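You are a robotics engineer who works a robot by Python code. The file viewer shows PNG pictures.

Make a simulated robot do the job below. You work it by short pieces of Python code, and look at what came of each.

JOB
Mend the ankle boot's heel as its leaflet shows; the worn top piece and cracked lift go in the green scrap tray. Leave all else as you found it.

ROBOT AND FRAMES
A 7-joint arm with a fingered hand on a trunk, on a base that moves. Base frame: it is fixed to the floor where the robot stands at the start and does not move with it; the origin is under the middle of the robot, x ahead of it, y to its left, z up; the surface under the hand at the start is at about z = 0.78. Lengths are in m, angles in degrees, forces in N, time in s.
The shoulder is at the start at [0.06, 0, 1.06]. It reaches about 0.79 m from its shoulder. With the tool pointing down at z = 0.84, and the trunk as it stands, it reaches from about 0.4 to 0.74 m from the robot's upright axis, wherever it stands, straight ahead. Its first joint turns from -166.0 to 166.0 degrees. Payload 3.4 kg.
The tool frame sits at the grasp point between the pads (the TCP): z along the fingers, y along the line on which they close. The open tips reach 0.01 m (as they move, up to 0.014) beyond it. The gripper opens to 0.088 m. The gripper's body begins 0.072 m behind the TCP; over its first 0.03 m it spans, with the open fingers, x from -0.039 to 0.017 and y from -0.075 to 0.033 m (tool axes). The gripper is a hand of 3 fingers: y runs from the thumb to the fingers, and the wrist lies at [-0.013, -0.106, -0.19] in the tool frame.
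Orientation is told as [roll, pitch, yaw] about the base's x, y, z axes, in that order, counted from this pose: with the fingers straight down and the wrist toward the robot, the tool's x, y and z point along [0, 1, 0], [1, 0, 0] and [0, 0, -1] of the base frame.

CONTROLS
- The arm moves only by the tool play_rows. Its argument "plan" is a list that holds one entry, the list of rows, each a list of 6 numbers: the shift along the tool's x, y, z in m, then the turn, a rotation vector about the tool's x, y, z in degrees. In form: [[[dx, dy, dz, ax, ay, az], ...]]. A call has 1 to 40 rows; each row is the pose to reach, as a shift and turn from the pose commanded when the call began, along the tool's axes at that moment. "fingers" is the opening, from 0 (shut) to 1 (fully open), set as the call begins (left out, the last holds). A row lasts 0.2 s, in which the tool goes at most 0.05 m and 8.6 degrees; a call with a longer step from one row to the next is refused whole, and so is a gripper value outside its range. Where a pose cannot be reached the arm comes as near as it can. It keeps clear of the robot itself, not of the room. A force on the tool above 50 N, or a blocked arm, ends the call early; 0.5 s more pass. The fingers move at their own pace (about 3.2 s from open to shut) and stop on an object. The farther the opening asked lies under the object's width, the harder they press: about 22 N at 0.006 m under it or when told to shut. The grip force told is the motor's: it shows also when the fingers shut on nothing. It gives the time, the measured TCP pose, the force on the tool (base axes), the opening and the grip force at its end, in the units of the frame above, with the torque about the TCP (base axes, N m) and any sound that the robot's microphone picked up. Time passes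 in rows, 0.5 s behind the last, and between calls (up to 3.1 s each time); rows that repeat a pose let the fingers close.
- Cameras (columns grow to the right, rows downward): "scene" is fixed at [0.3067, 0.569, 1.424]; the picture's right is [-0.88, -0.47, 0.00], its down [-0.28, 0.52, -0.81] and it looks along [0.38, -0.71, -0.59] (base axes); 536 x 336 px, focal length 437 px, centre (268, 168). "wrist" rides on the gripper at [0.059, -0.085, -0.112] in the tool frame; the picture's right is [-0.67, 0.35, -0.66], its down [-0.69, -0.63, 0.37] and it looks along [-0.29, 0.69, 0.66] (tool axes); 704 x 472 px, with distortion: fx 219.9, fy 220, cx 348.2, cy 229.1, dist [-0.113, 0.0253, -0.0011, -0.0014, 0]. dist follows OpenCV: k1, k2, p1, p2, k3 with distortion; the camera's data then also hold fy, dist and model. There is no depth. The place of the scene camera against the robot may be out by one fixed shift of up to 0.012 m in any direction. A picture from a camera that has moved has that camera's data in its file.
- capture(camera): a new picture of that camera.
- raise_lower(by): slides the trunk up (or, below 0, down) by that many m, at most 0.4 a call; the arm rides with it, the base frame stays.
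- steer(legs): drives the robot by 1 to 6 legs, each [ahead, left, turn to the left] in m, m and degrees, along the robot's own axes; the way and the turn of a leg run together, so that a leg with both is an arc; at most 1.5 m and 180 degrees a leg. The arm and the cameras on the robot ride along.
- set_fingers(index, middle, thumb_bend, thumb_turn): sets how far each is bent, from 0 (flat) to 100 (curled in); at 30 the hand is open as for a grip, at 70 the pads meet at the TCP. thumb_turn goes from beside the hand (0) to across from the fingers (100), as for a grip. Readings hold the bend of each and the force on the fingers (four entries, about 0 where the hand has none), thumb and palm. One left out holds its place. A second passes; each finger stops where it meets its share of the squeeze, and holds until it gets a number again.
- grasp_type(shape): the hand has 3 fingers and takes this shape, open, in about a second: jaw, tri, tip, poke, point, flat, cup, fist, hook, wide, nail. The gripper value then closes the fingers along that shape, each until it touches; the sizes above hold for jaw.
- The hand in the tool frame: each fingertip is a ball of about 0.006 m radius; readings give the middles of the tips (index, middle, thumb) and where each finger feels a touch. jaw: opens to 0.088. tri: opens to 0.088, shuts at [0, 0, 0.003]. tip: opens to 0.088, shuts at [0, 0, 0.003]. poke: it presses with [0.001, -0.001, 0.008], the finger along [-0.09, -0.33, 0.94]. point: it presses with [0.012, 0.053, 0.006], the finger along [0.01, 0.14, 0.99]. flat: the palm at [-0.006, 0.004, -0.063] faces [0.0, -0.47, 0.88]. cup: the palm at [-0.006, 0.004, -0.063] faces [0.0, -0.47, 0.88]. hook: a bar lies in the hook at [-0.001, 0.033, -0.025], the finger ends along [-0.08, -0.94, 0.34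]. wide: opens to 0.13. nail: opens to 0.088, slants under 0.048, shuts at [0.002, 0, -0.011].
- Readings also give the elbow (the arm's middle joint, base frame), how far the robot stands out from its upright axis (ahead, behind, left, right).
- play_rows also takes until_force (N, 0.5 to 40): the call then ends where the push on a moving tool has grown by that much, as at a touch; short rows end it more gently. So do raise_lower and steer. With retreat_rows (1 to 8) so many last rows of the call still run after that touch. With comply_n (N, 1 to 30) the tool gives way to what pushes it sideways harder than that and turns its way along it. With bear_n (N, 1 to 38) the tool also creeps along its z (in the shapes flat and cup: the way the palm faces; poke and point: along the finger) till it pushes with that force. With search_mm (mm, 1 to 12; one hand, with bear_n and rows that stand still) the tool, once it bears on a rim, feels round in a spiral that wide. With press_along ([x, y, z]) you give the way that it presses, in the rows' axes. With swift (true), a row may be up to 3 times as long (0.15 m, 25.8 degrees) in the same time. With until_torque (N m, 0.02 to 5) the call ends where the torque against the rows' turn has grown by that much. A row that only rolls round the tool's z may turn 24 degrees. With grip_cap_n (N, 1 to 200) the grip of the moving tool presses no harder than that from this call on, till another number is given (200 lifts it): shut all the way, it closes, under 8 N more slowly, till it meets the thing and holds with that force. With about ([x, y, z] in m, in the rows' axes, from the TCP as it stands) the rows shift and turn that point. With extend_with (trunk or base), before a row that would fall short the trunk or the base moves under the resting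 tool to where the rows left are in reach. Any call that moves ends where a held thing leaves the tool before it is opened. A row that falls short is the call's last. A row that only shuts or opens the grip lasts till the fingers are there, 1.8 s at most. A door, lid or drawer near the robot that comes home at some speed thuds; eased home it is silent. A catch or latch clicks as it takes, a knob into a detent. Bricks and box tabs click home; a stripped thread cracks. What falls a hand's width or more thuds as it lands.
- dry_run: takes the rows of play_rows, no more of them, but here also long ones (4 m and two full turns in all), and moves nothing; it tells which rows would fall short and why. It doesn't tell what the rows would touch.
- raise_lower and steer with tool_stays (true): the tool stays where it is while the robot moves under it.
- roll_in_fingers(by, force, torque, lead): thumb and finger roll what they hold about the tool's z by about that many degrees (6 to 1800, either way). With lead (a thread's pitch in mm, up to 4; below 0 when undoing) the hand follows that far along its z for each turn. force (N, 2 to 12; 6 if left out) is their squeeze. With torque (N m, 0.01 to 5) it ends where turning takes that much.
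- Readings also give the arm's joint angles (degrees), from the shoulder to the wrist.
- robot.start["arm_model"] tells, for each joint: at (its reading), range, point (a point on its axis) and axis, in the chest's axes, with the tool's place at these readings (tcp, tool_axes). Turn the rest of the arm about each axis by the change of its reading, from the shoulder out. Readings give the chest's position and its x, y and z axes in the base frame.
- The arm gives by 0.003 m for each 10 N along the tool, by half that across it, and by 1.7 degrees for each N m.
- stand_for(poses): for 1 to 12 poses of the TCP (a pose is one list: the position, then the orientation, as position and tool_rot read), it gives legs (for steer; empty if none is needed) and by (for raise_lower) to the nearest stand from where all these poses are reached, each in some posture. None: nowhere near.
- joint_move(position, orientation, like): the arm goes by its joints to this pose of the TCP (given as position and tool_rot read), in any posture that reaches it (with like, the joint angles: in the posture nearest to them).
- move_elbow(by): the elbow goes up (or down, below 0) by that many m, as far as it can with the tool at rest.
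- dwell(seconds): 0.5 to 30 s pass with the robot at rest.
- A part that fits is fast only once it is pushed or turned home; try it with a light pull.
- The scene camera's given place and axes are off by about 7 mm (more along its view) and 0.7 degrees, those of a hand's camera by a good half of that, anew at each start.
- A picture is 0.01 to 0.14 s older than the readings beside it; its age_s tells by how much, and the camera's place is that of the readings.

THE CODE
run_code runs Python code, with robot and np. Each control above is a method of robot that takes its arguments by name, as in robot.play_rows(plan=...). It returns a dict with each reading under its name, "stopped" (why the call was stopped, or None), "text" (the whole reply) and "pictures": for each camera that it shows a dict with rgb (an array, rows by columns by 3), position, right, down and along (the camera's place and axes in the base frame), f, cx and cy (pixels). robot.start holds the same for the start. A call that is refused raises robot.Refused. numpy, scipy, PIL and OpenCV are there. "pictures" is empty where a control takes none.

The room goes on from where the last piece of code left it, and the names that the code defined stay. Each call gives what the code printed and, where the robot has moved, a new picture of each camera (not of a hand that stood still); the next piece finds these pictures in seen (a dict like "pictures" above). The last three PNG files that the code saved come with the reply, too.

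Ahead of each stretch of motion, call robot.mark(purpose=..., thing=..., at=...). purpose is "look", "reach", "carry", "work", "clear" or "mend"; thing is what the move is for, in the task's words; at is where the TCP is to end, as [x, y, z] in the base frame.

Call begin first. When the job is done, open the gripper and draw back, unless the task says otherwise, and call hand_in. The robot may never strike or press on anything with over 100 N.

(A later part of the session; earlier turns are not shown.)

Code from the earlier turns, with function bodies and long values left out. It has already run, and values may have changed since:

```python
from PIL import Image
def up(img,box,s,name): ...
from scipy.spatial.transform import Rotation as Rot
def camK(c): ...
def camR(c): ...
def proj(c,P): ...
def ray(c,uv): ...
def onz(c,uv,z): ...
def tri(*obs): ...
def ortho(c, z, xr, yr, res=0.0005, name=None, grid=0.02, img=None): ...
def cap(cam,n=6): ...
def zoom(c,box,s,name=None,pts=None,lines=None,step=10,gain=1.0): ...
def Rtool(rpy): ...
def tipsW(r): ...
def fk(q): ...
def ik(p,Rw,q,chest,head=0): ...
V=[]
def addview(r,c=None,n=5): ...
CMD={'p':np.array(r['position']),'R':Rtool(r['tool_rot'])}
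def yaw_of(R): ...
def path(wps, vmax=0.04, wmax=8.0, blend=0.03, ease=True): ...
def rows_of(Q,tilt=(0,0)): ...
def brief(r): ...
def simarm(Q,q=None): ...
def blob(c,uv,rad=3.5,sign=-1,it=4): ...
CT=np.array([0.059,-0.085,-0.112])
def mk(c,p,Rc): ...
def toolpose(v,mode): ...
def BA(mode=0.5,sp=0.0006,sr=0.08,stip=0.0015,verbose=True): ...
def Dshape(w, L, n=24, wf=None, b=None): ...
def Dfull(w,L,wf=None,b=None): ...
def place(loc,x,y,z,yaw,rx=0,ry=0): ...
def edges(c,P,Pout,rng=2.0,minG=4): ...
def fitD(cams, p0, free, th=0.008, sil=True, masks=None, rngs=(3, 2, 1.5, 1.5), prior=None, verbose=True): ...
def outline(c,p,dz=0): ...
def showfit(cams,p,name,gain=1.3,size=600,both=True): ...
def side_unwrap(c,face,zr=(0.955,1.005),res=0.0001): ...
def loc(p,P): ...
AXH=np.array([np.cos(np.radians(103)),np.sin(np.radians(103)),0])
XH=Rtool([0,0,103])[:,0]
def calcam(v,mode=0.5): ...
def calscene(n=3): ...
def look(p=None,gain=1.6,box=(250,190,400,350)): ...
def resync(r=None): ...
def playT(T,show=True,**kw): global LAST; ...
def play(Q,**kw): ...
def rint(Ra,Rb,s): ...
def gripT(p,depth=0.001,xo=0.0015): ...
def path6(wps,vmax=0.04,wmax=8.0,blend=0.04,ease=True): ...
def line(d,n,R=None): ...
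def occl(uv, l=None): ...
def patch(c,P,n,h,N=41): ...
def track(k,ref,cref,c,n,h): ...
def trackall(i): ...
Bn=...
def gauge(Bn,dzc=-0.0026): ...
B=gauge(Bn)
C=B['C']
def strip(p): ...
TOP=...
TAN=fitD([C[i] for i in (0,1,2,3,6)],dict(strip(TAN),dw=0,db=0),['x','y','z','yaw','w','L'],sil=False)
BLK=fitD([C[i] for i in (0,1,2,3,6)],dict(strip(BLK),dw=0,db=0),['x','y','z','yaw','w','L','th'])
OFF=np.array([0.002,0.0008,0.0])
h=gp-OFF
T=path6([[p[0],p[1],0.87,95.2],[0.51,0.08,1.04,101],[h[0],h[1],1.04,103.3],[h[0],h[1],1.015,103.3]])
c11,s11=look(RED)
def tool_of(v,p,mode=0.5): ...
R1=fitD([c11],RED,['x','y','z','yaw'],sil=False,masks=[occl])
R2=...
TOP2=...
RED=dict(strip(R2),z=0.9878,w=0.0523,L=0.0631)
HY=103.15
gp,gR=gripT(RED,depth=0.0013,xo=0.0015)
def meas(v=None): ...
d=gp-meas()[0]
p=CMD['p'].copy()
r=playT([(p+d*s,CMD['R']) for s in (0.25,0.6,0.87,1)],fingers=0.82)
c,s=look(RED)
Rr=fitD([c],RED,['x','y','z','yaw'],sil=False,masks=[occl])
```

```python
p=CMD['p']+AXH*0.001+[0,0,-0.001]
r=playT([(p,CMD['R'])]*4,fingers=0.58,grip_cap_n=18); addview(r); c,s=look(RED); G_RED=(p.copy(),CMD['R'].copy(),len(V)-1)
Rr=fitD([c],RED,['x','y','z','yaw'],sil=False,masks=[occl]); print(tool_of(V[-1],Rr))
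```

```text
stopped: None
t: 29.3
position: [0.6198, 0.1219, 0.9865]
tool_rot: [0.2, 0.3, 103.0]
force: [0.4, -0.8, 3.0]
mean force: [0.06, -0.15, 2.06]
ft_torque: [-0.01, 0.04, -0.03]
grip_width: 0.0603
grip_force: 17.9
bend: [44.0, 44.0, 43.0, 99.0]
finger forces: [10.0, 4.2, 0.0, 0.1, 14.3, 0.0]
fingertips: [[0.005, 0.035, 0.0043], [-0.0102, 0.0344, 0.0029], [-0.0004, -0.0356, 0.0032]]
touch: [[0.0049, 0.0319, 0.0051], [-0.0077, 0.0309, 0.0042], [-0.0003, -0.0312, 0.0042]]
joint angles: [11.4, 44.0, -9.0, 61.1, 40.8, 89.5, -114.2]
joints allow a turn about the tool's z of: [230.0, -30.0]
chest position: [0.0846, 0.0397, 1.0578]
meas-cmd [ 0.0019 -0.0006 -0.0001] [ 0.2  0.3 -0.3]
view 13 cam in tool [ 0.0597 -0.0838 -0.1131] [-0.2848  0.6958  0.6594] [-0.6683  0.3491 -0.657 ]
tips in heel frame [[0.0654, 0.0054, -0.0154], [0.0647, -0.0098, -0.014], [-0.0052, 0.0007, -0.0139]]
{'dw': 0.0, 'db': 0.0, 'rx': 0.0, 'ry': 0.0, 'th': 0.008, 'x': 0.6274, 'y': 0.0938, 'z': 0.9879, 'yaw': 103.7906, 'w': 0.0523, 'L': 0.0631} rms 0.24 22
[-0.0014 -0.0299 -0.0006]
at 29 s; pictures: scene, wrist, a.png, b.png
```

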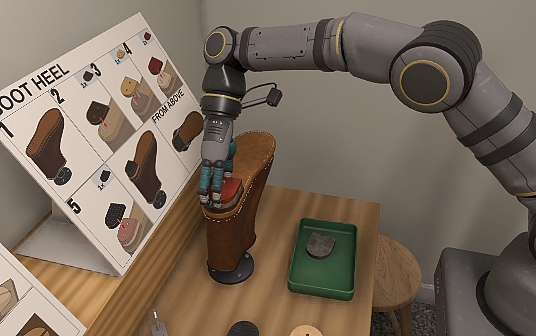

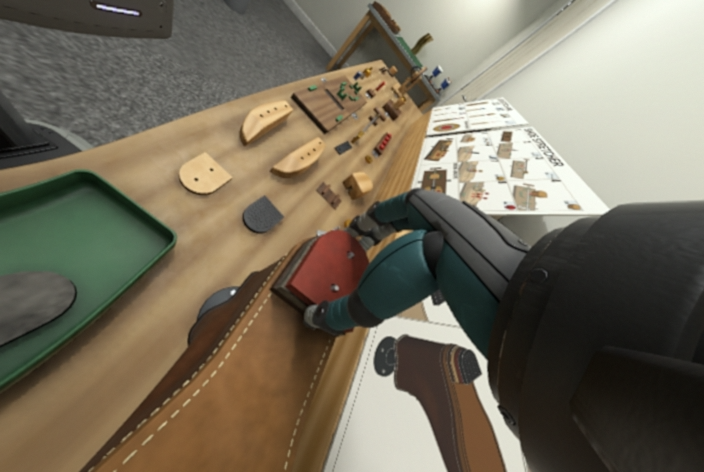

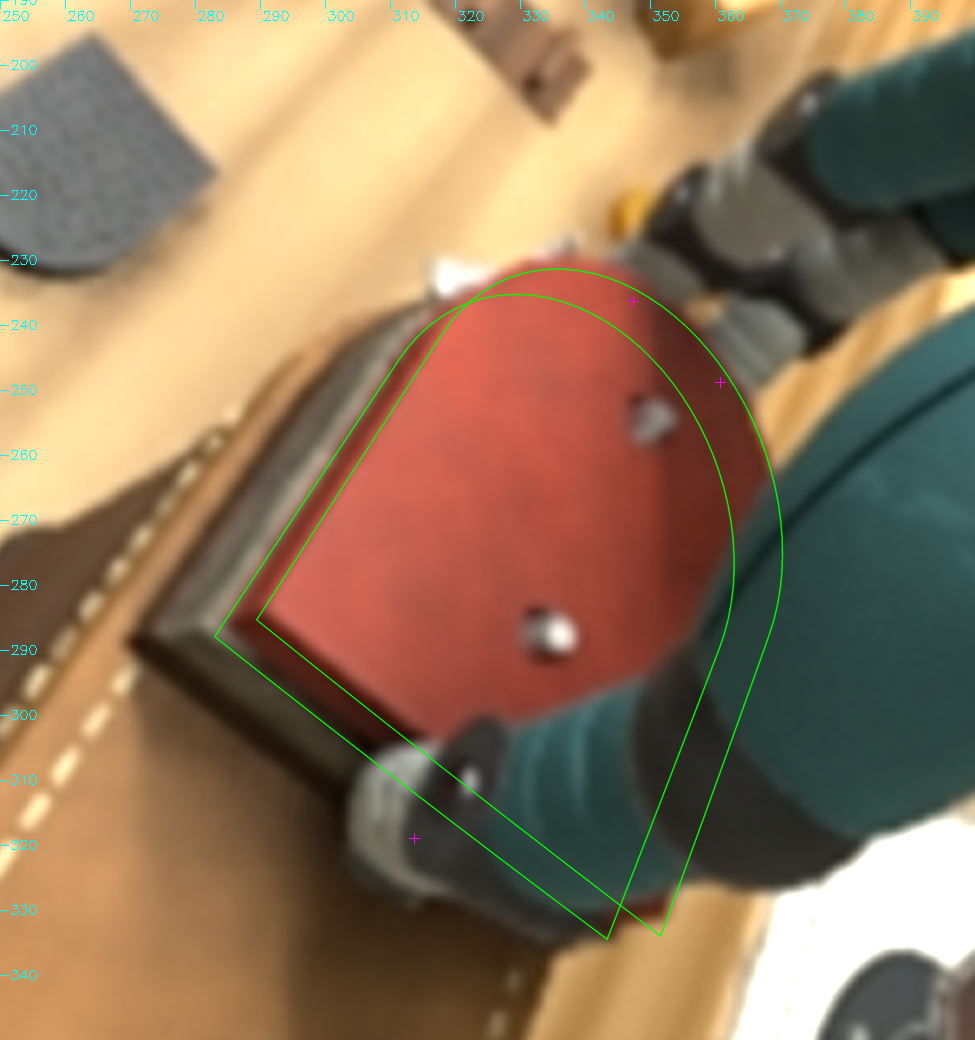

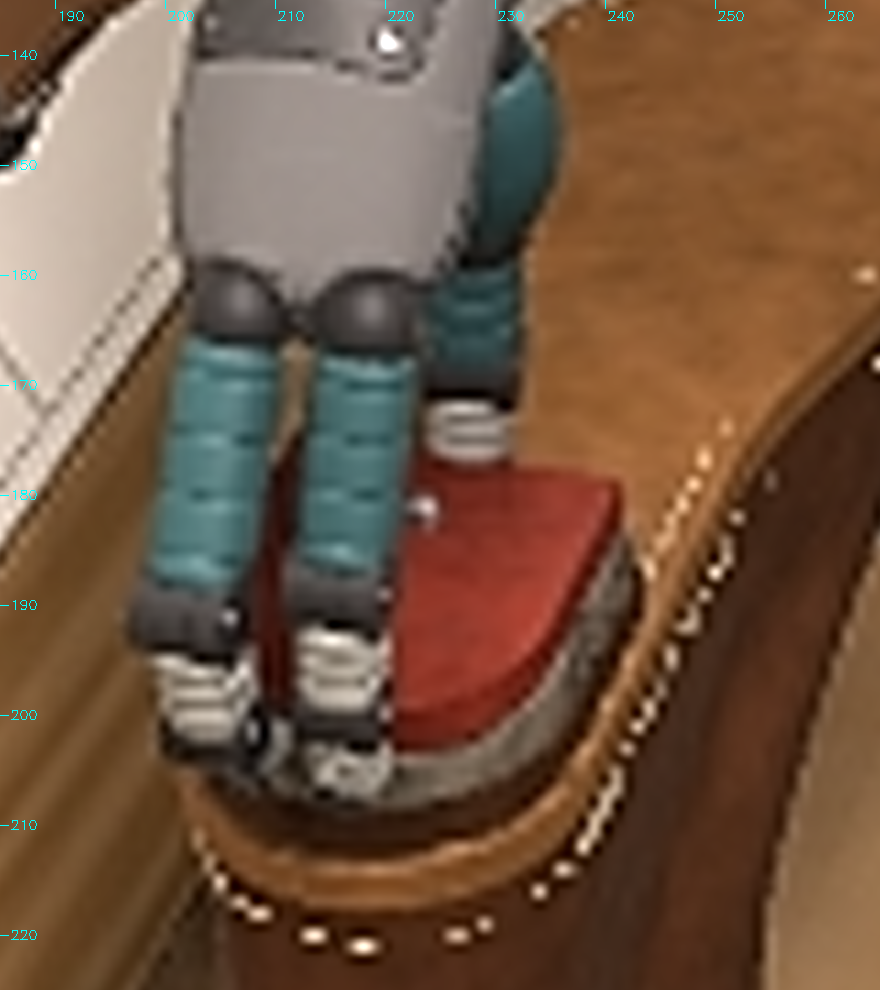

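```python
robot.mark(purpose='work',thing='red lift',at=[float(x) for x in CMD['p']+[0,0,0.02]])
r=playT(line([0,0,0.005],6),until_force=14); addview(r); c,s=look(RED)
Rr=fitD([c],dict(RED,z=RED['z']+0.003),['x','y','z','yaw'],sil=False,masks=[occl]); print(tool_of(V[-1],Rr))
```

```text
stopped: None
t: 30.8
position: [0.6195, 0.1226, 0.9896]
tool_rot: [0.3, 0.3, 103.1]
force: [-0.6, -0.8, -0.4]
ft_torque: [-0.01, 0.0, -0.01]
grip_width: 0.0587
grip_force: 18.0
bend: [44.0, 44.0, 44.0, 100.0]
finger forces: [9.9, 4.0, 0.0, 0.0, 14.6, 0.1]
fingertips: [[0.005, 0.035, 0.0043], [-0.0102, 0.0344, 0.0029], [-0.0004, -0.0356, 0.0032]]
touch: [[0.0057, 0.031, 0.0041], [-0.0091, 0.0306, 0.003], [-0.0003, -0.0302, 0.0028]]
joint angles: [11.4, 43.8, -9.0, 60.9, 40.7, 89.9, -113.8]
joints allow a turn about the tool's z of: [220.0, -30.0]
chest position: [0.0848, 0.0396, 1.0577]
meas-cmd [ 0.0016  0.0001 -0.002 ] [ 0.3  0.3 -0.2]
view 14 cam in tool [ 0.0603 -0.0845 -0.1121] [-0.2876  0.6947  0.6594] [-0.669   0.3469 -0.6573]
tips in heel frame [[0.0662, 0.0056, -0.0123], [0.0654, -0.0096, -0.011], [-0.0045, 0.0008, -0.0108]]
{'dw': 0.0, 'db': 0.0, 'rx': 0.0, 'ry': 0.0, 'th': 0.008, 'x': 0.6269, 'y': 0.0932, 'z': 0.9919, 'yaw': 103.503, 'w': 0.0523, 'L': 0.0631} rms 0.36 22
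[-0.001  -0.0307 -0.0019]
at 31 s; pictures: scene, wrist, a.png, b.png
```

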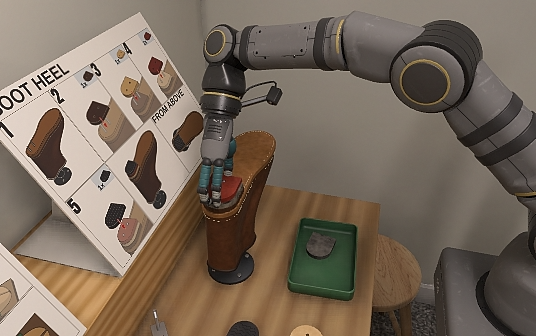

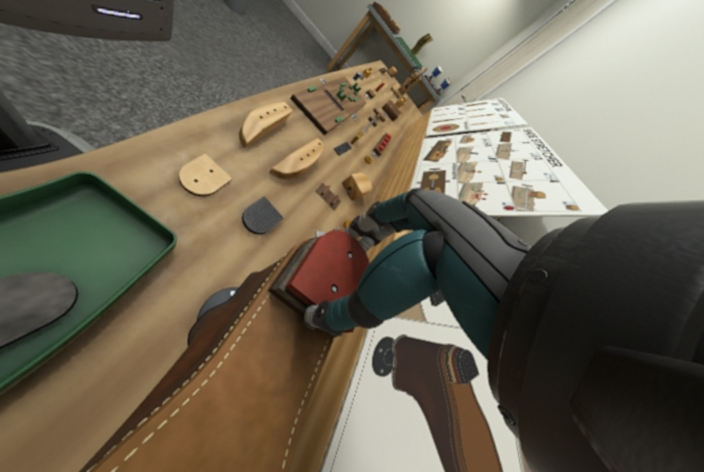

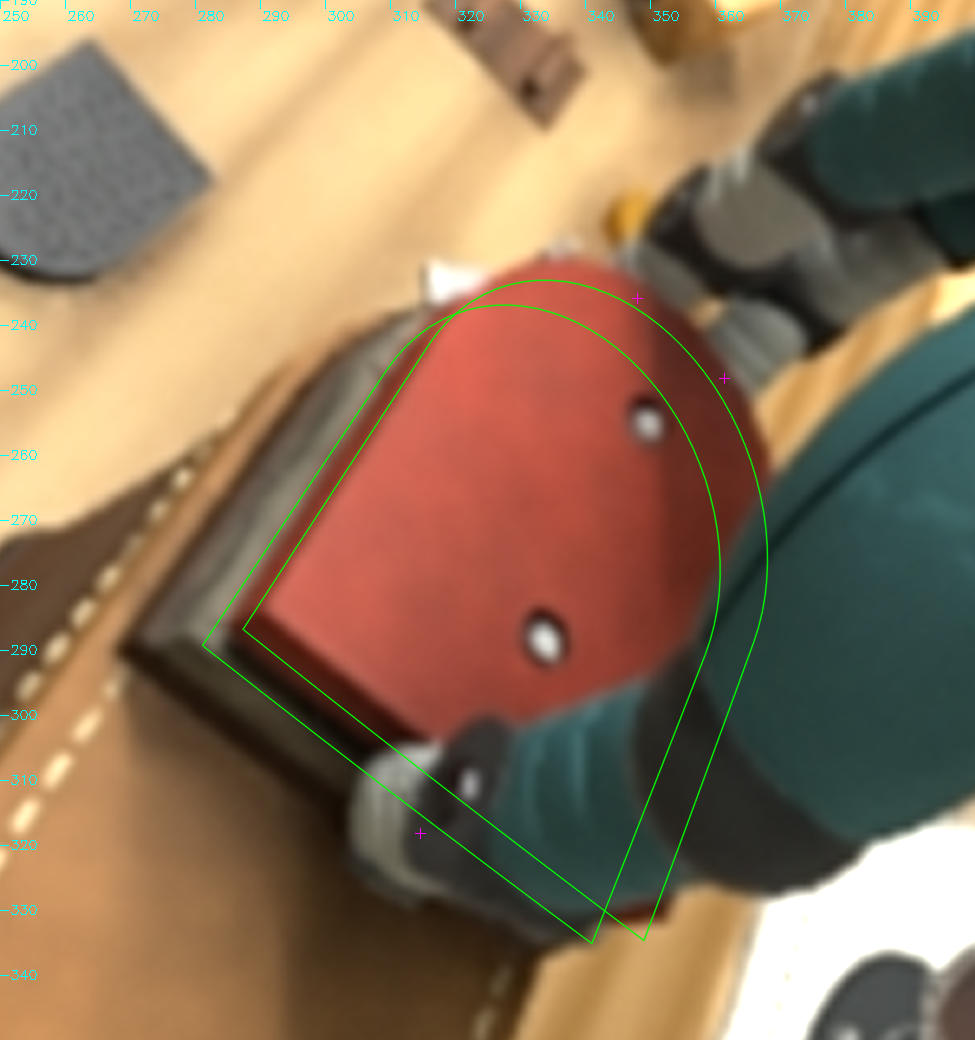

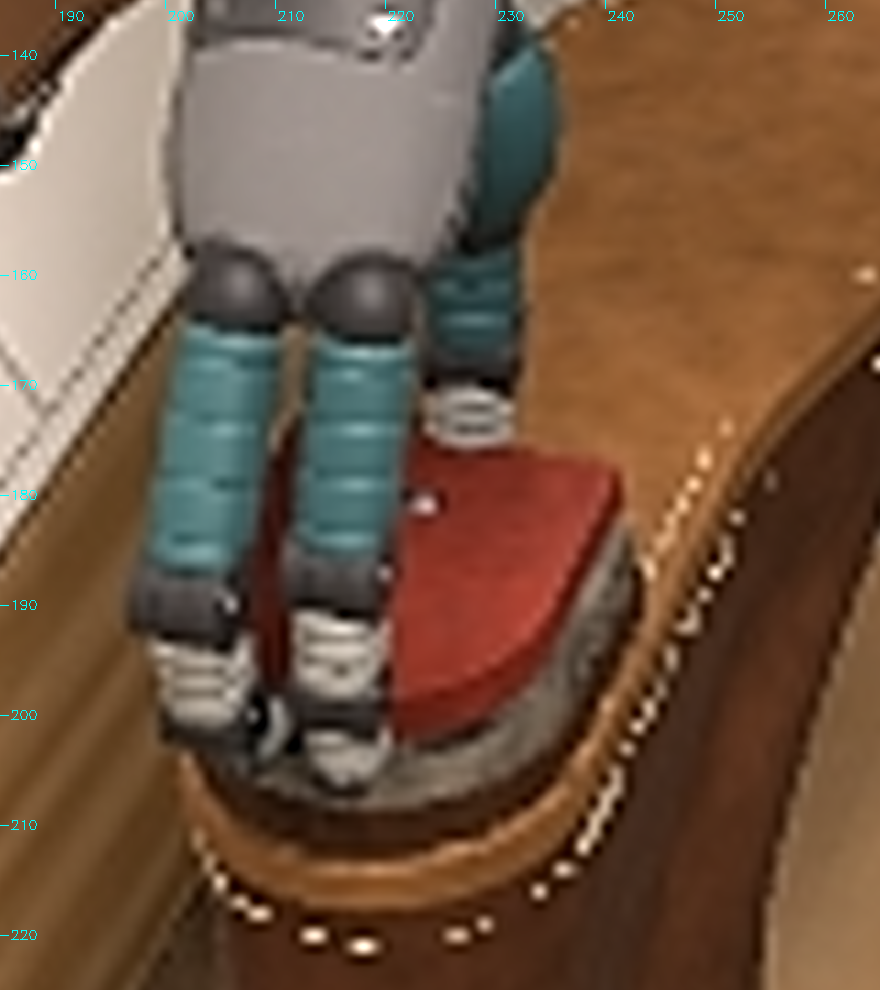

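```python
r=playT(line([0,0,0.016],5)); addview(r); c,s=look(RED); I_REDUP=len(V)-1
ims=[ortho(cc,0.964,(0.57,0.73),(-0.11,0.18),0.0003,None,0.02) for cc in (C[0],C[2],C['s'])]
Image.fromarray(np.vstack(ims)).save('c.png')
```

```text
stopped: None
t: 32.2
position: [0.6192, 0.122, 1.0069]
tool_rot: [0.3, 0.3, 103.1]
force: [0.2, -0.7, -0.9]
ft_torque: [-0.01, 0.01, -0.02]
grip_width: 0.0586
grip_force: 18.1
bend: [44.0, 44.0, 44.0, 100.0]
finger forces: [10.4, 4.3, 0.0, 0.1, 14.5, 0.0]
fingertips: [[0.005, 0.035, 0.0043], [-0.0102, 0.0344, 0.0029], [-0.0001, -0.033, 0.003]]
touch: [[0.0059, 0.0323, 0.004], [-0.0095, 0.031, 0.003], [0.0002, -0.0313, 0.0031]]
joint angles: [11.5, 43.1, -8.9, 58.9, 40.5, 92.0, -112.2]
joints allow a turn about the tool's z of: [220.0, -20.0]
chest position: [0.0848, 0.0398, 1.0577]
meas-cmd [ 0.0013 -0.0005 -0.0007] [ 0.3  0.3 -0.2]
view 15 cam in tool [ 0.0598 -0.084  -0.1116] [-0.2874  0.6942  0.6599] [-0.6674  0.349  -0.6578]
tips in heel frame [[0.0656, 0.0061, 0.005], [0.0649, -0.0091, 0.0063], [-0.0024, 0.0015, 0.0067]]
at 32 s; pictures: scene, wrist, a.png, b.png, c.png
```

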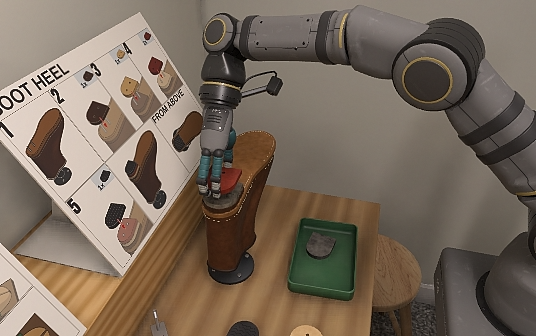

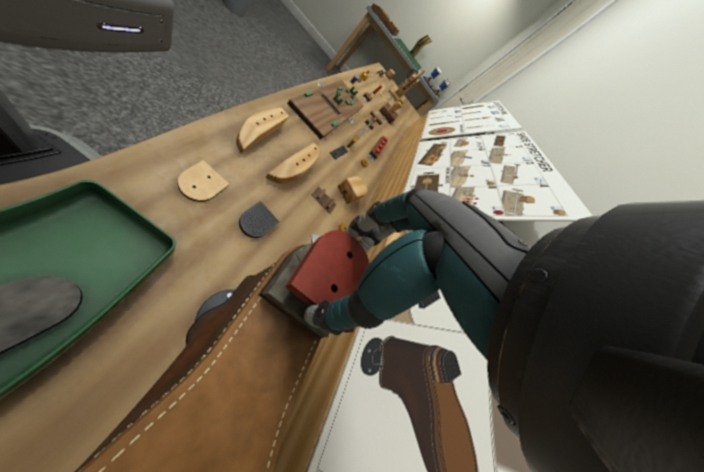

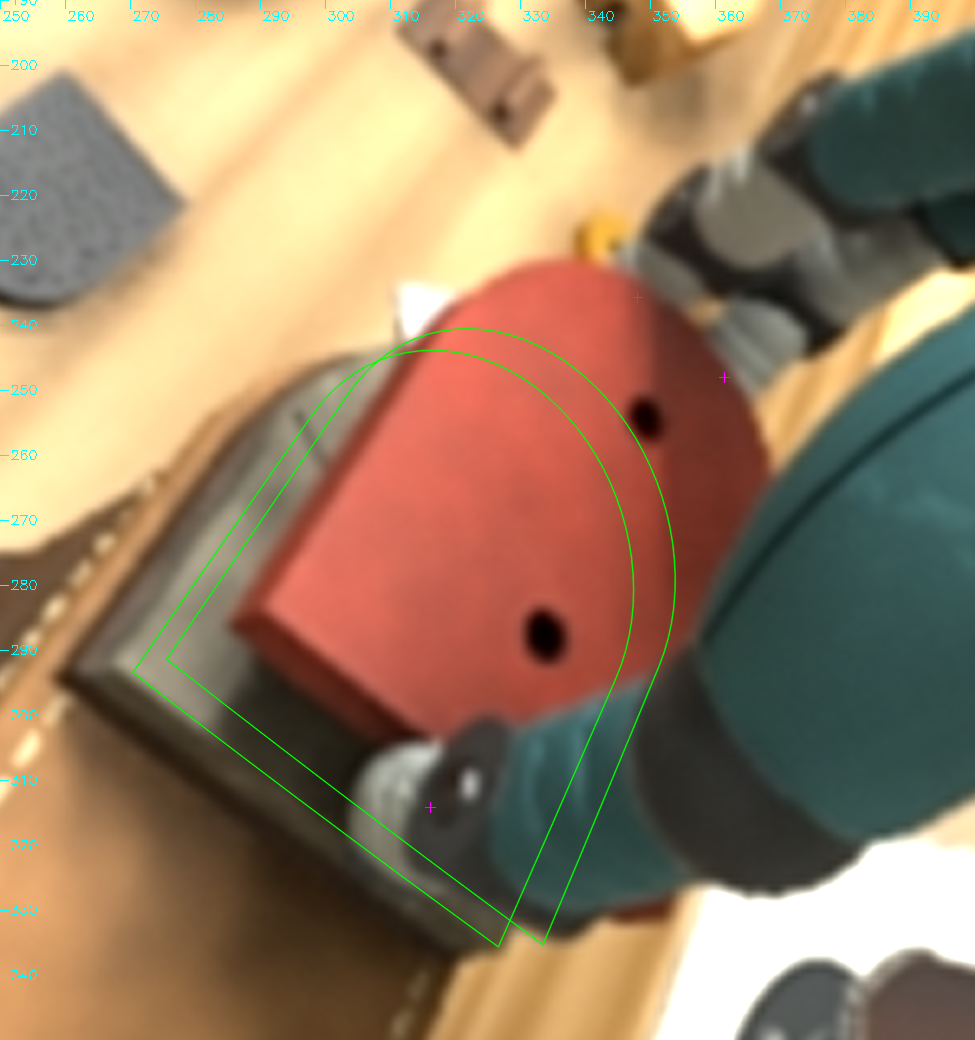

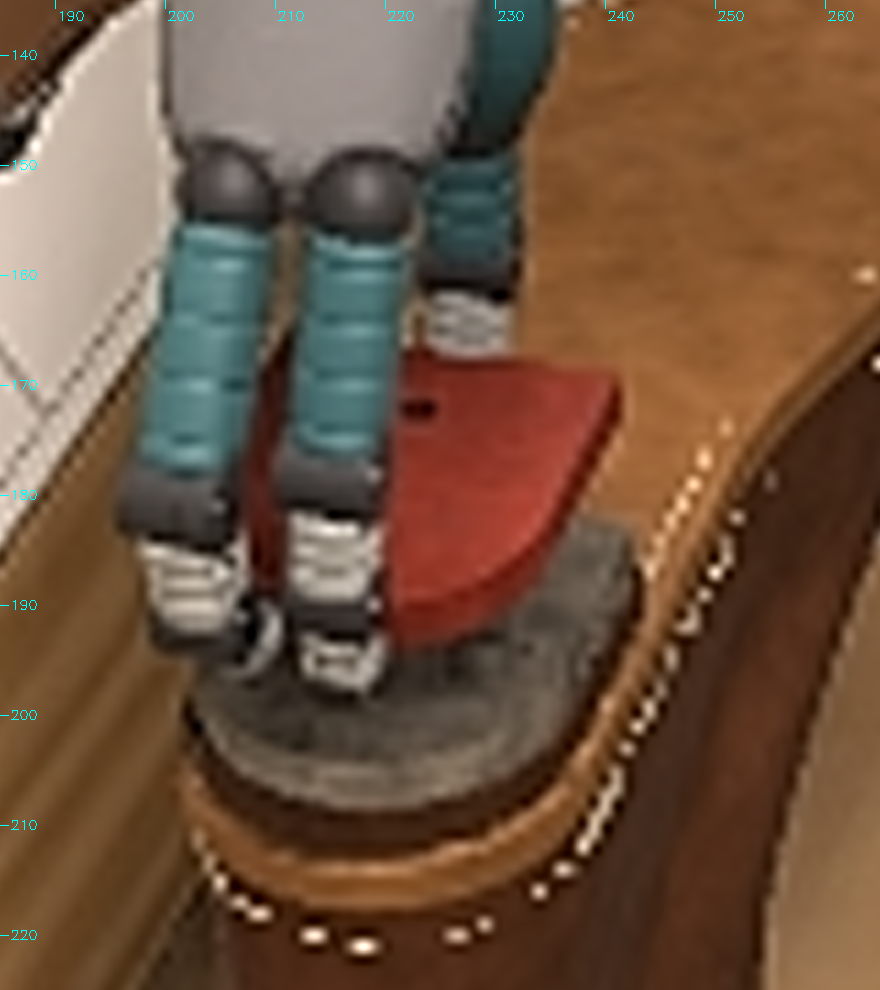

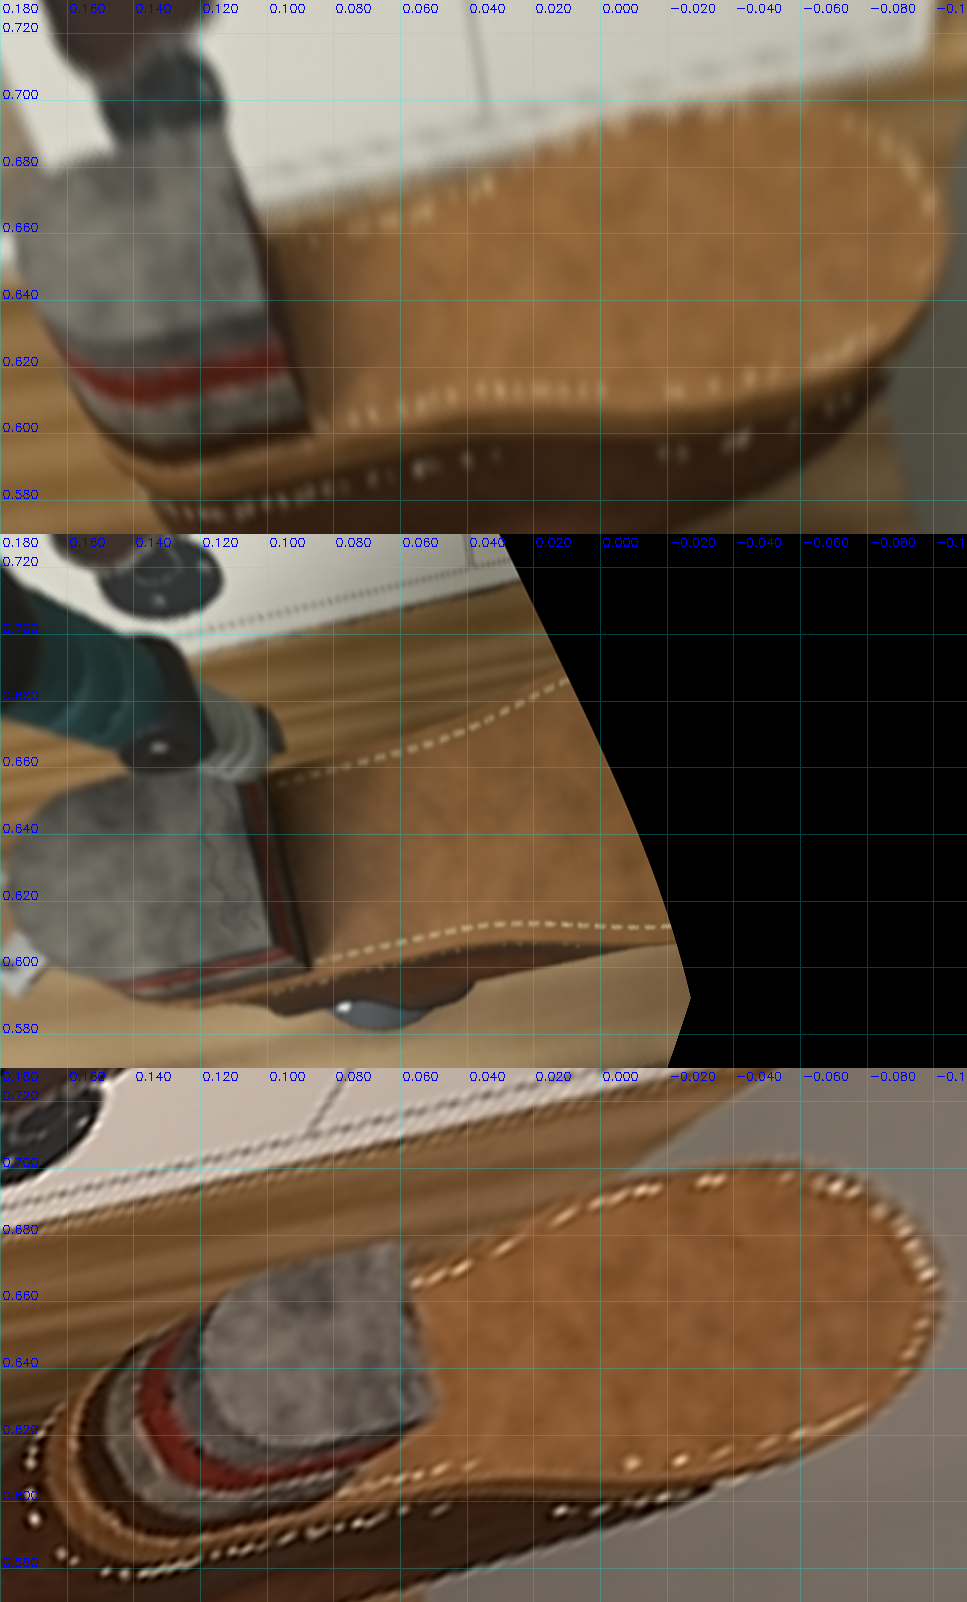

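```python
p=CMD['p'].copy(); e=yaw_of(CMD['R']); pk=p-AXH*0.111; 
T=path6([np.r_[p+[0,0,0.009]-AXH*0.008,e],np.r_[pk+[0,0,0.009]+AXH*0.004,e],np.r_[pk[0],pk[1],0.983,e]],vmax=0.03,blend=0.02)
print(len(T),playT(T,dry=True))
robot.mark(purpose='carry',thing='red lift',at=[float(pk[0]),float(pk[1]),0.974])
r=playT(T,show=False); print(r['stopped'],r['grip_width'],r['force'])
if not r['stopped']:
    r=playT(line([0,0,-0.013],8),until_force=3.0); addview(r); c,s=look()
```

```text
7 every row is in reach
fingertips at the last pose, as now bent (base frame): [[0.631, 0.048, 0.978], [0.646, 0.05, 0.979], [0.652, -0.018, 0.98]]
meas-cmd [0.0025 0.0011 0.0001] [ 0.3  0.2 -0.2]
None 0.0586 [0.4, -0.2, 0.4]
stopped: stopped in row 7: the force on the tool changed by as much as was asked; the commanded pose now lies on the row's line, as far along as the tool got
t: 36.1
position: [0.645, 0.016, 0.9747]
tool_rot: [0.2, 0.1, 103.0]
force: [0.2, 0.4, 1.3]
ft_torque: [0.04, 0.06, 0.02]
grip_width: 0.0589
grip_force: 18.2
bend: [44.0, 44.0, 44.0, 100.0]
finger forces: [12.1, 4.7, 0.1, 0.0, 14.9, 0.0]
fingertips: [[0.005, 0.035, 0.0043], [-0.0102, 0.0344, 0.0029], [0.0, -0.0343, 0.0036]]
touch: [[0.0051, 0.0319, 0.0037], [-0.0086, 0.0311, 0.0024], [-0.0004, -0.0306, 0.0028]]
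joint angles: [24.6, 60.1, -8.5, 35.4, 39.7, 102.9, -117.2]
joints allow a turn about the tool's z of: [230.0, 0.0]
chest position: [0.0848, 0.0395, 1.0577]
stopped in row 7: the force on the tool changed by as much as was asked; the commanded pose now lies on the row's line, as far along as the tool got
meas-cmd [0.0021 0.0017 0.0047] [ 0.2  0.1 -0.3]
view 16 cam in tool [ 0.0595 -0.0865 -0.1129] [-0.2842  0.6939  0.6616] [-0.6691  0.3508 -0.6553]
tips in heel frame [[-0.0434, 0.0058, -0.0271], [-0.0442, -0.0094, -0.0257], [-0.1128, 0.0015, -0.0263]]
at 36 s; pictures: scene, wrist, a.png, b.png
```

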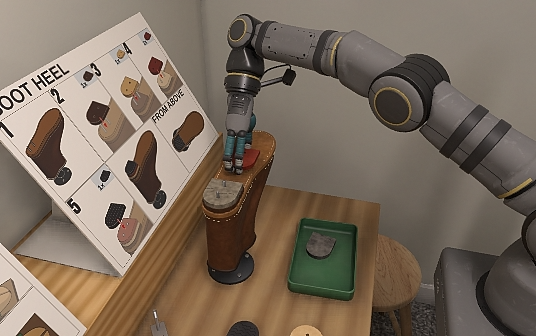

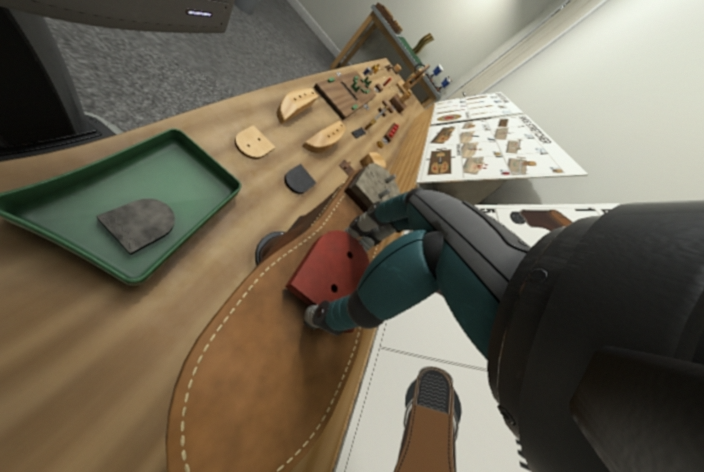

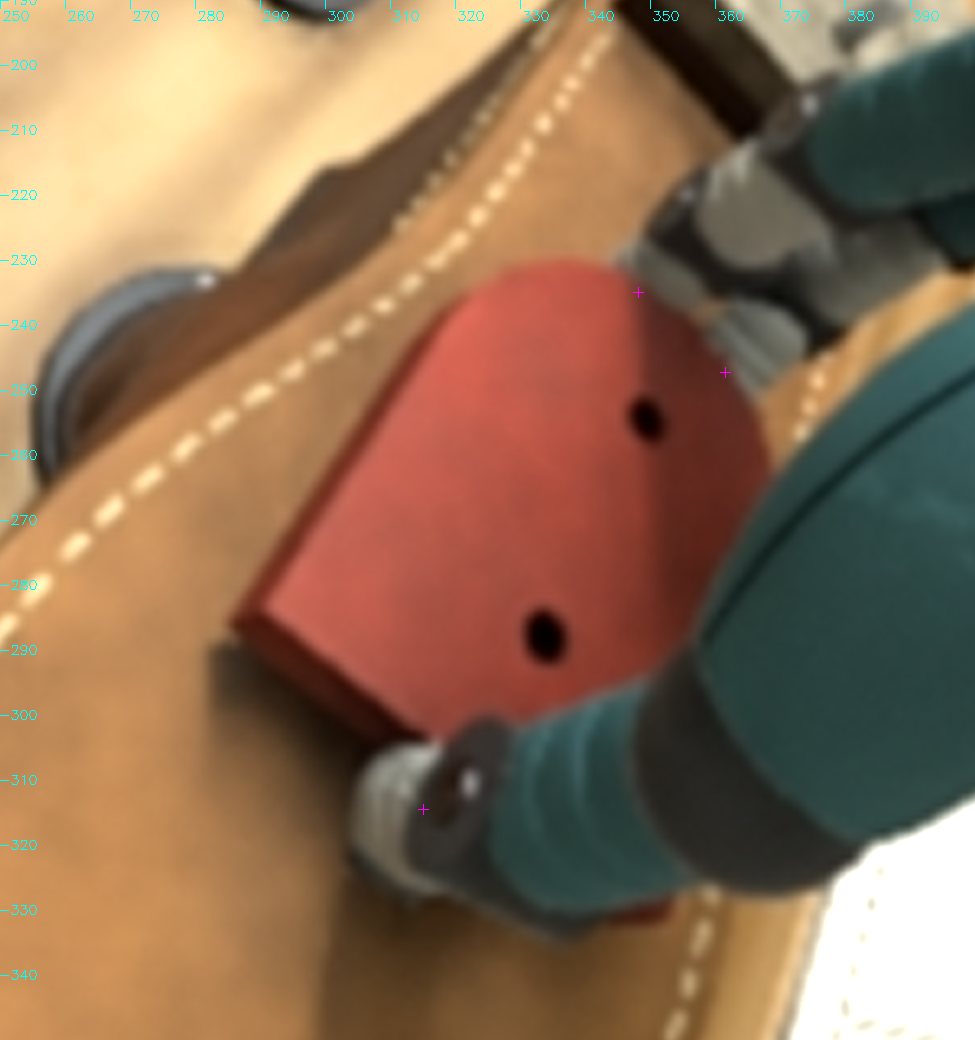

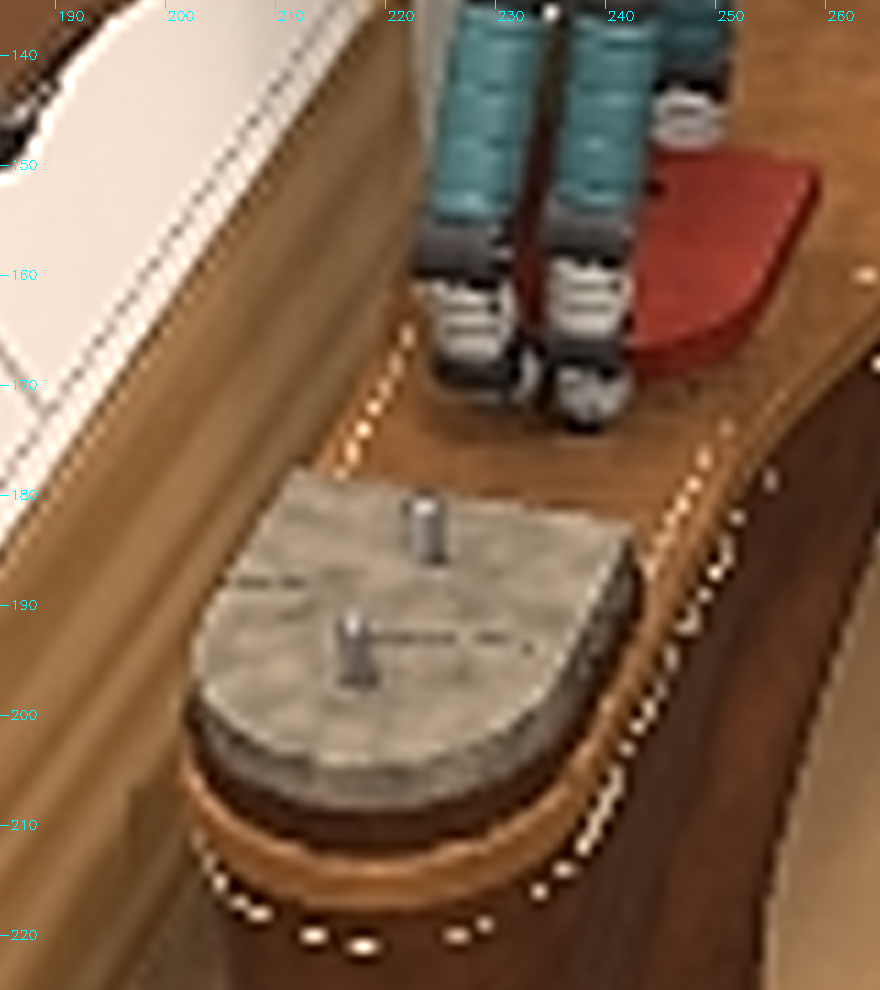

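```python
robot.mark(purpose='clear',thing='red lift',at=[float(x) for x in CMD['p']])
r=playT(line([0,0,0],2),fingers=0.86); addview(r); I_PARK=len(V)-1; c=calcam(V[-1])
PK=fitD([c],dict(RED,x=RED['x']-AXH[0]*0.110,y=RED['y']-AXH[1]*0.110,z=0.972),['x','y','z','yaw'],sil=True,masks=[occl],rngs=(4,3,2,1.5)); print(tool_of(V[-1],PK)); showfit([c],PK,'c.png',size=800,gain=1.6)
CRK=dict(RED,z=0.9798,w=0.0548,L=0.0643)
gp,gR=gripT(CRK,depth=0.0013,xo=0.0015); gp=gp+AXH*0.0005
p=CMD['p'].copy()
T=path6([[p[0],p[1],1.02,HY],[gp[0],gp[1],1.025,HY],[gp[0],gp[1],1.008,HY]],vmax=0.03,blend=0.025)
robot.mark(purpose='reach',thing='cracked lift',at=[float(x) for x in gp])
r=playT(T); addview(r); c,s=look(CRK)
Rr=fitD([c],CRK,['x','y','z','yaw'],sil=False,masks=[occl]); print(tool_of(V[-1],Rr))
```

```text
stopped: None
t: 38.0
position: [0.6454, 0.0156, 0.9749]
tool_rot: [0.2, 0.2, 103.1]
force: [-0.2, 1.8, 1.0]
mean force: [0.24, -0.06, 1.08]
ft_torque: [0.07, -0.01, 0.02]
grip_width: 0.0777
grip_force: 0.0
bend: [36.0, 34.0, 35.0, 98.0]
finger forces: [0.0, 1.0, 0.0, 0.0, 0.0, 0.0]
fingertips: [[0.0045, 0.0432, 0.0042], [-0.0099, 0.0458, 0.0026], [0.0001, -0.044, 0.0029]]
touch: [-, [-0.0078, 0.0467, 0.01], -]
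joint angles: [24.7, 60.4, -8.4, 34.8, 39.7, 103.1, -117.1]
joints allow a turn about the tool's z of: [230.0, 0.0]
chest position: [0.0848, 0.0396, 1.0577]
meas-cmd [ 0.0004 -0.0004  0.0002] [0.  0.1 0.1]
view 17 cam in tool [ 0.0597 -0.0866 -0.1128] [-0.2853  0.6944  0.6606] [-0.6691  0.3492 -0.656 ]
{'dw': 0.0, 'db': 0.0, 'rx': 0.0, 'ry': 0.0, 'th': 0.008, 'x': 0.6534, 'y': -0.0142, 'z': 0.9717, 'yaw': 104.0882, 'w': 0.0523, 'L': 0.0631} rms 0.12 22
[-0.0014 -0.0301  0.0038]
stopped: None
t: 40.2
position: [0.6172, 0.1227, 1.0085]
tool_rot: [0.1, 0.3, 103.1]
force: [-0.2, -0.1, -0.1]
ft_torque: [0.02, -0.04, 0.0]
grip_width: 0.0766
grip_force: 0.0
bend: [36.0, 36.0, 35.0, 98.0]
finger forces: [0.1, 0.0, 0.0, 0.0, 0.1, 0.0]
fingertips: [[0.0045, 0.0432, 0.0042], [-0.0089, 0.0437, 0.0034], [0.0001, -0.044, 0.0029]]
joint angles: [13.4, 42.5, -5.7, 59.4, 38.5, 91.4, -111.6]
joints allow a turn about the tool's z of: [220.0, -20.0]
chest position: [0.0847, 0.0398, 1.0577]
meas-cmd [-0.0019 -0.0006  0.0005] [ 0.1   0.3  -0.05]
view 18 cam in tool [ 0.0594 -0.0863 -0.1114] [-0.2853  0.6935  0.6616] [-0.6715  0.3479 -0.6542]
tips in heel frame [[0.075, 0.0073, 0.0067], [0.0754, -0.0061, 0.0074], [-0.0122, 0.0036, 0.0084]]
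{'dw': 0.0, 'db': 0.0, 'rx': 0.0, 'ry': 0.0, 'th': 0.008, 'x': 0.6268, 'y': 0.0924, 'z': 0.9799, 'yaw': 103.4753, 'w': 0.0548, 'L': 0.0643} rms 0.26 37
[-0.0028 -0.0308  0.0284]
at 40 s; pictures: scene, wrist, c.png, a.png, b.png
```

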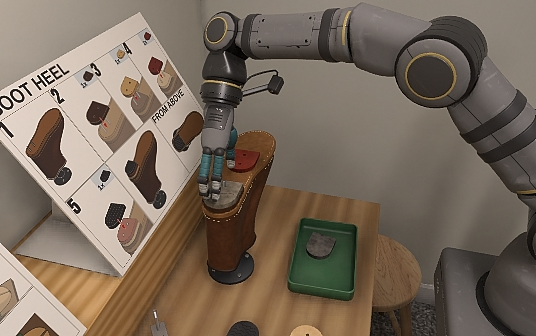

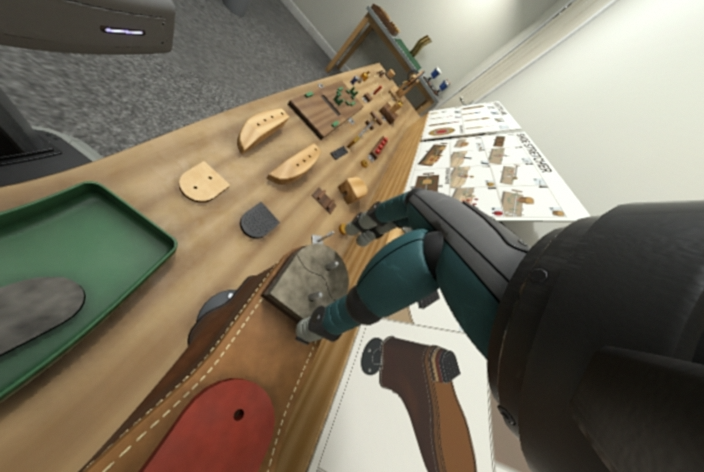

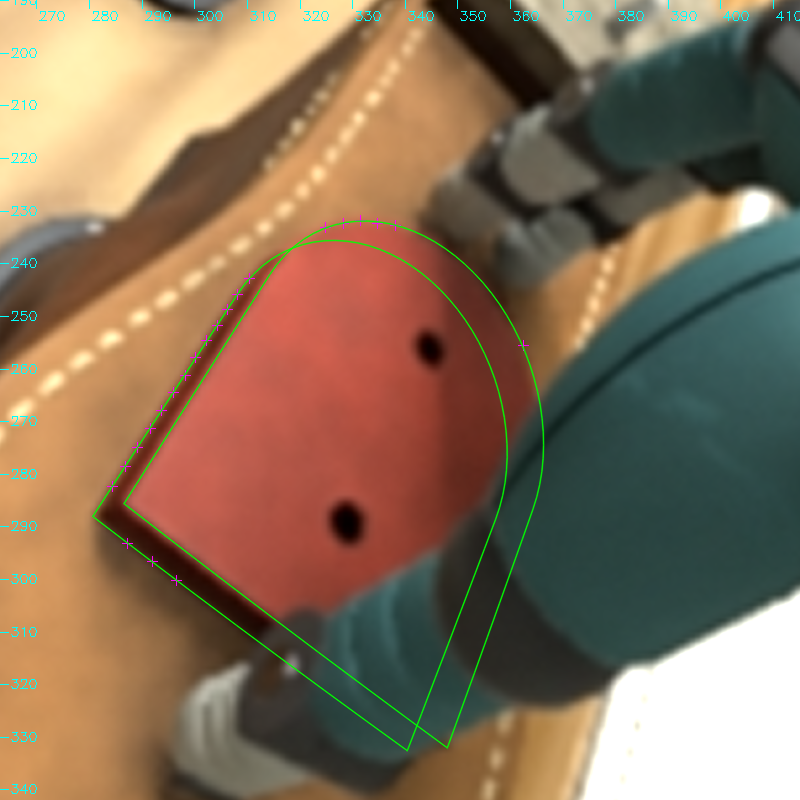

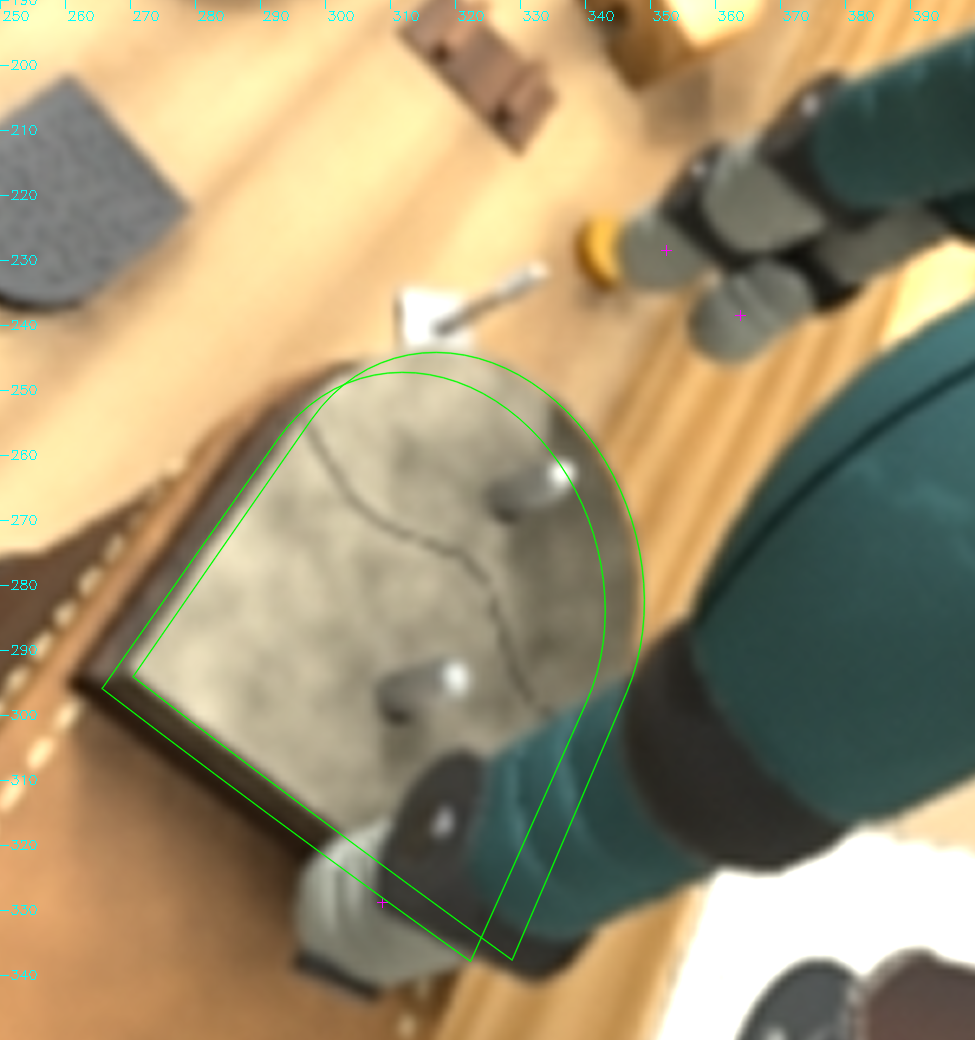

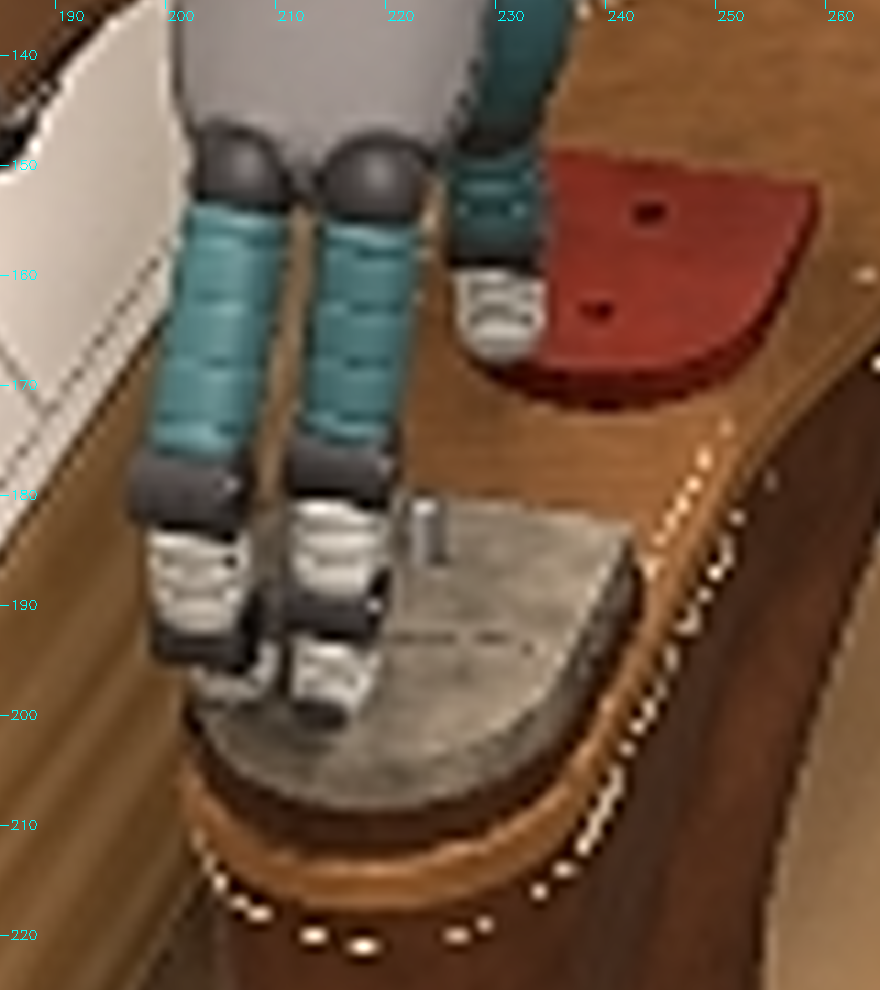

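```python
d=-XH*0.0012+np.array([0,0,-0.0298]); p=CMD['p'].copy()
r=playT([(p+d*s,CMD['R']) for s in (0.25,0.6,0.87,1)],show=False); addview(r); c=calcam(V[-1]); I_CRK_OPEN=len(V)-1
Rr=fitD([c],CRK,['x','y','z','yaw'],sil=False,masks=[occl]); t=tool_of(V[-1],Rr); print(t,r['force'])
assert abs(t[2]+0.001)<0.0015
r=playT(line([0,0,0],3),fingers=0.6,grip_cap_n=16); addview(r); I_CRK_GRIP=len(V)-1
robot.mark(purpose='work',thing='cracked lift',at=[float(x) for x in CMD['p']+[0,0,0.03]])
r=playT(line([0,0,0.012],7),until_force=12); addview(r); c,s=look(CRK); I_CRK_MID=len(V)-1
```

```text
meas-cmd [-0.0021 -0.0011  0.0002] [ 0.1   0.3  -0.05]
view 19 cam in tool [ 0.0581 -0.0859 -0.1132] [-0.2844  0.6946  0.6608] [-0.6711  0.348  -0.6546]
{'dw': 0.0, 'db': 0.0, 'rx': 0.0, 'ry': 0.0, 'th': 0.008, 'x': 0.6274, 'y': 0.092, 'z': 0.9804, 'yaw': 103.5304, 'w': 0.0548, 'L': 0.0643} rms 0.33 21
[-0.0017 -0.0314 -0.0013] [0.0, 1.0, 0.6]
stopped: None
t: 42.7
position: [0.618, 0.1227, 0.9789]
tool_rot: [0.1, 0.3, 103.1]
force: [-0.3, 0.9, 2.0]
mean force: [0.06, 0.31, 0.72]
ft_torque: [0.01, 0.0, -0.01]
grip_width: 0.0615
grip_force: 16.2
bend: [43.0, 42.0, 43.0, 99.0]
finger forces: [8.5, 4.4, 0.0, 0.1, 12.3, 0.0]
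fingertips: [[0.006, 0.0356, 0.0032], [-0.0092, 0.0359, 0.0029], [-0.0004, -0.0358, 0.0028]]
touch: [[0.005, 0.0322, 0.0037], [-0.0087, 0.0329, 0.0042], [0.0, -0.0305, 0.0044]]
joint angles: [13.4, 43.9, -5.3, 62.4, 38.4, 87.7, -114.0]
joints allow a turn about the tool's z of: [230.0, -30.0]
chest position: [0.0846, 0.0398, 1.0577]
meas-cmd [-0.0023 -0.0008  0.0007] [ 0.1   0.3  -0.05]
view 20 cam in tool [ 0.0581 -0.0859 -0.1132] [-0.2844  0.6947  0.6607] [-0.6708  0.3482 -0.6547]
stopped: None
t: 44.7
position: [0.6204, 0.1225, 0.9906]
tool_rot: [0.1, 0.3, 103.1]
force: [-0.8, 0.4, 0.4]
ft_torque: [0.03, 0.03, 0.05]
grip_width: 0.0614
grip_force: 15.9
bend: [43.0, 42.0, 43.0, 99.0]
finger forces: [8.1, 4.1, 0.1, 0.0, 12.4, 0.0]
fingertips: [[0.0055, 0.0362, 0.0039], [-0.0087, 0.037, 0.0027], [-0.0004, -0.0358, 0.0028]]
touch: [[0.0047, 0.0329, 0.0037], [-0.0091, 0.0333, 0.0027], [0.0, -0.0309, 0.0026]]
joint angles: [13.6, 43.6, -5.2, 60.8, 38.3, 89.2, -112.9]
joints allow a turn about the tool's z of: [230.0, -30.0]
chest position: [0.0847, 0.0398, 1.0577]
meas-cmd [ 0.0001 -0.001   0.0004] [ 0.1   0.3  -0.05]
view 21 cam in tool [ 0.0615 -0.0862 -0.1128] [-0.285   0.6941  0.6611] [-0.6711  0.3481 -0.6545]
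tips in heel frame [[0.0671, 0.0053, -0.0109], [0.0677, -0.009, -0.0097], [-0.005, -0.0001, -0.0094]]
at 45 s; pictures: scene, wrist, a.png, b.png
```

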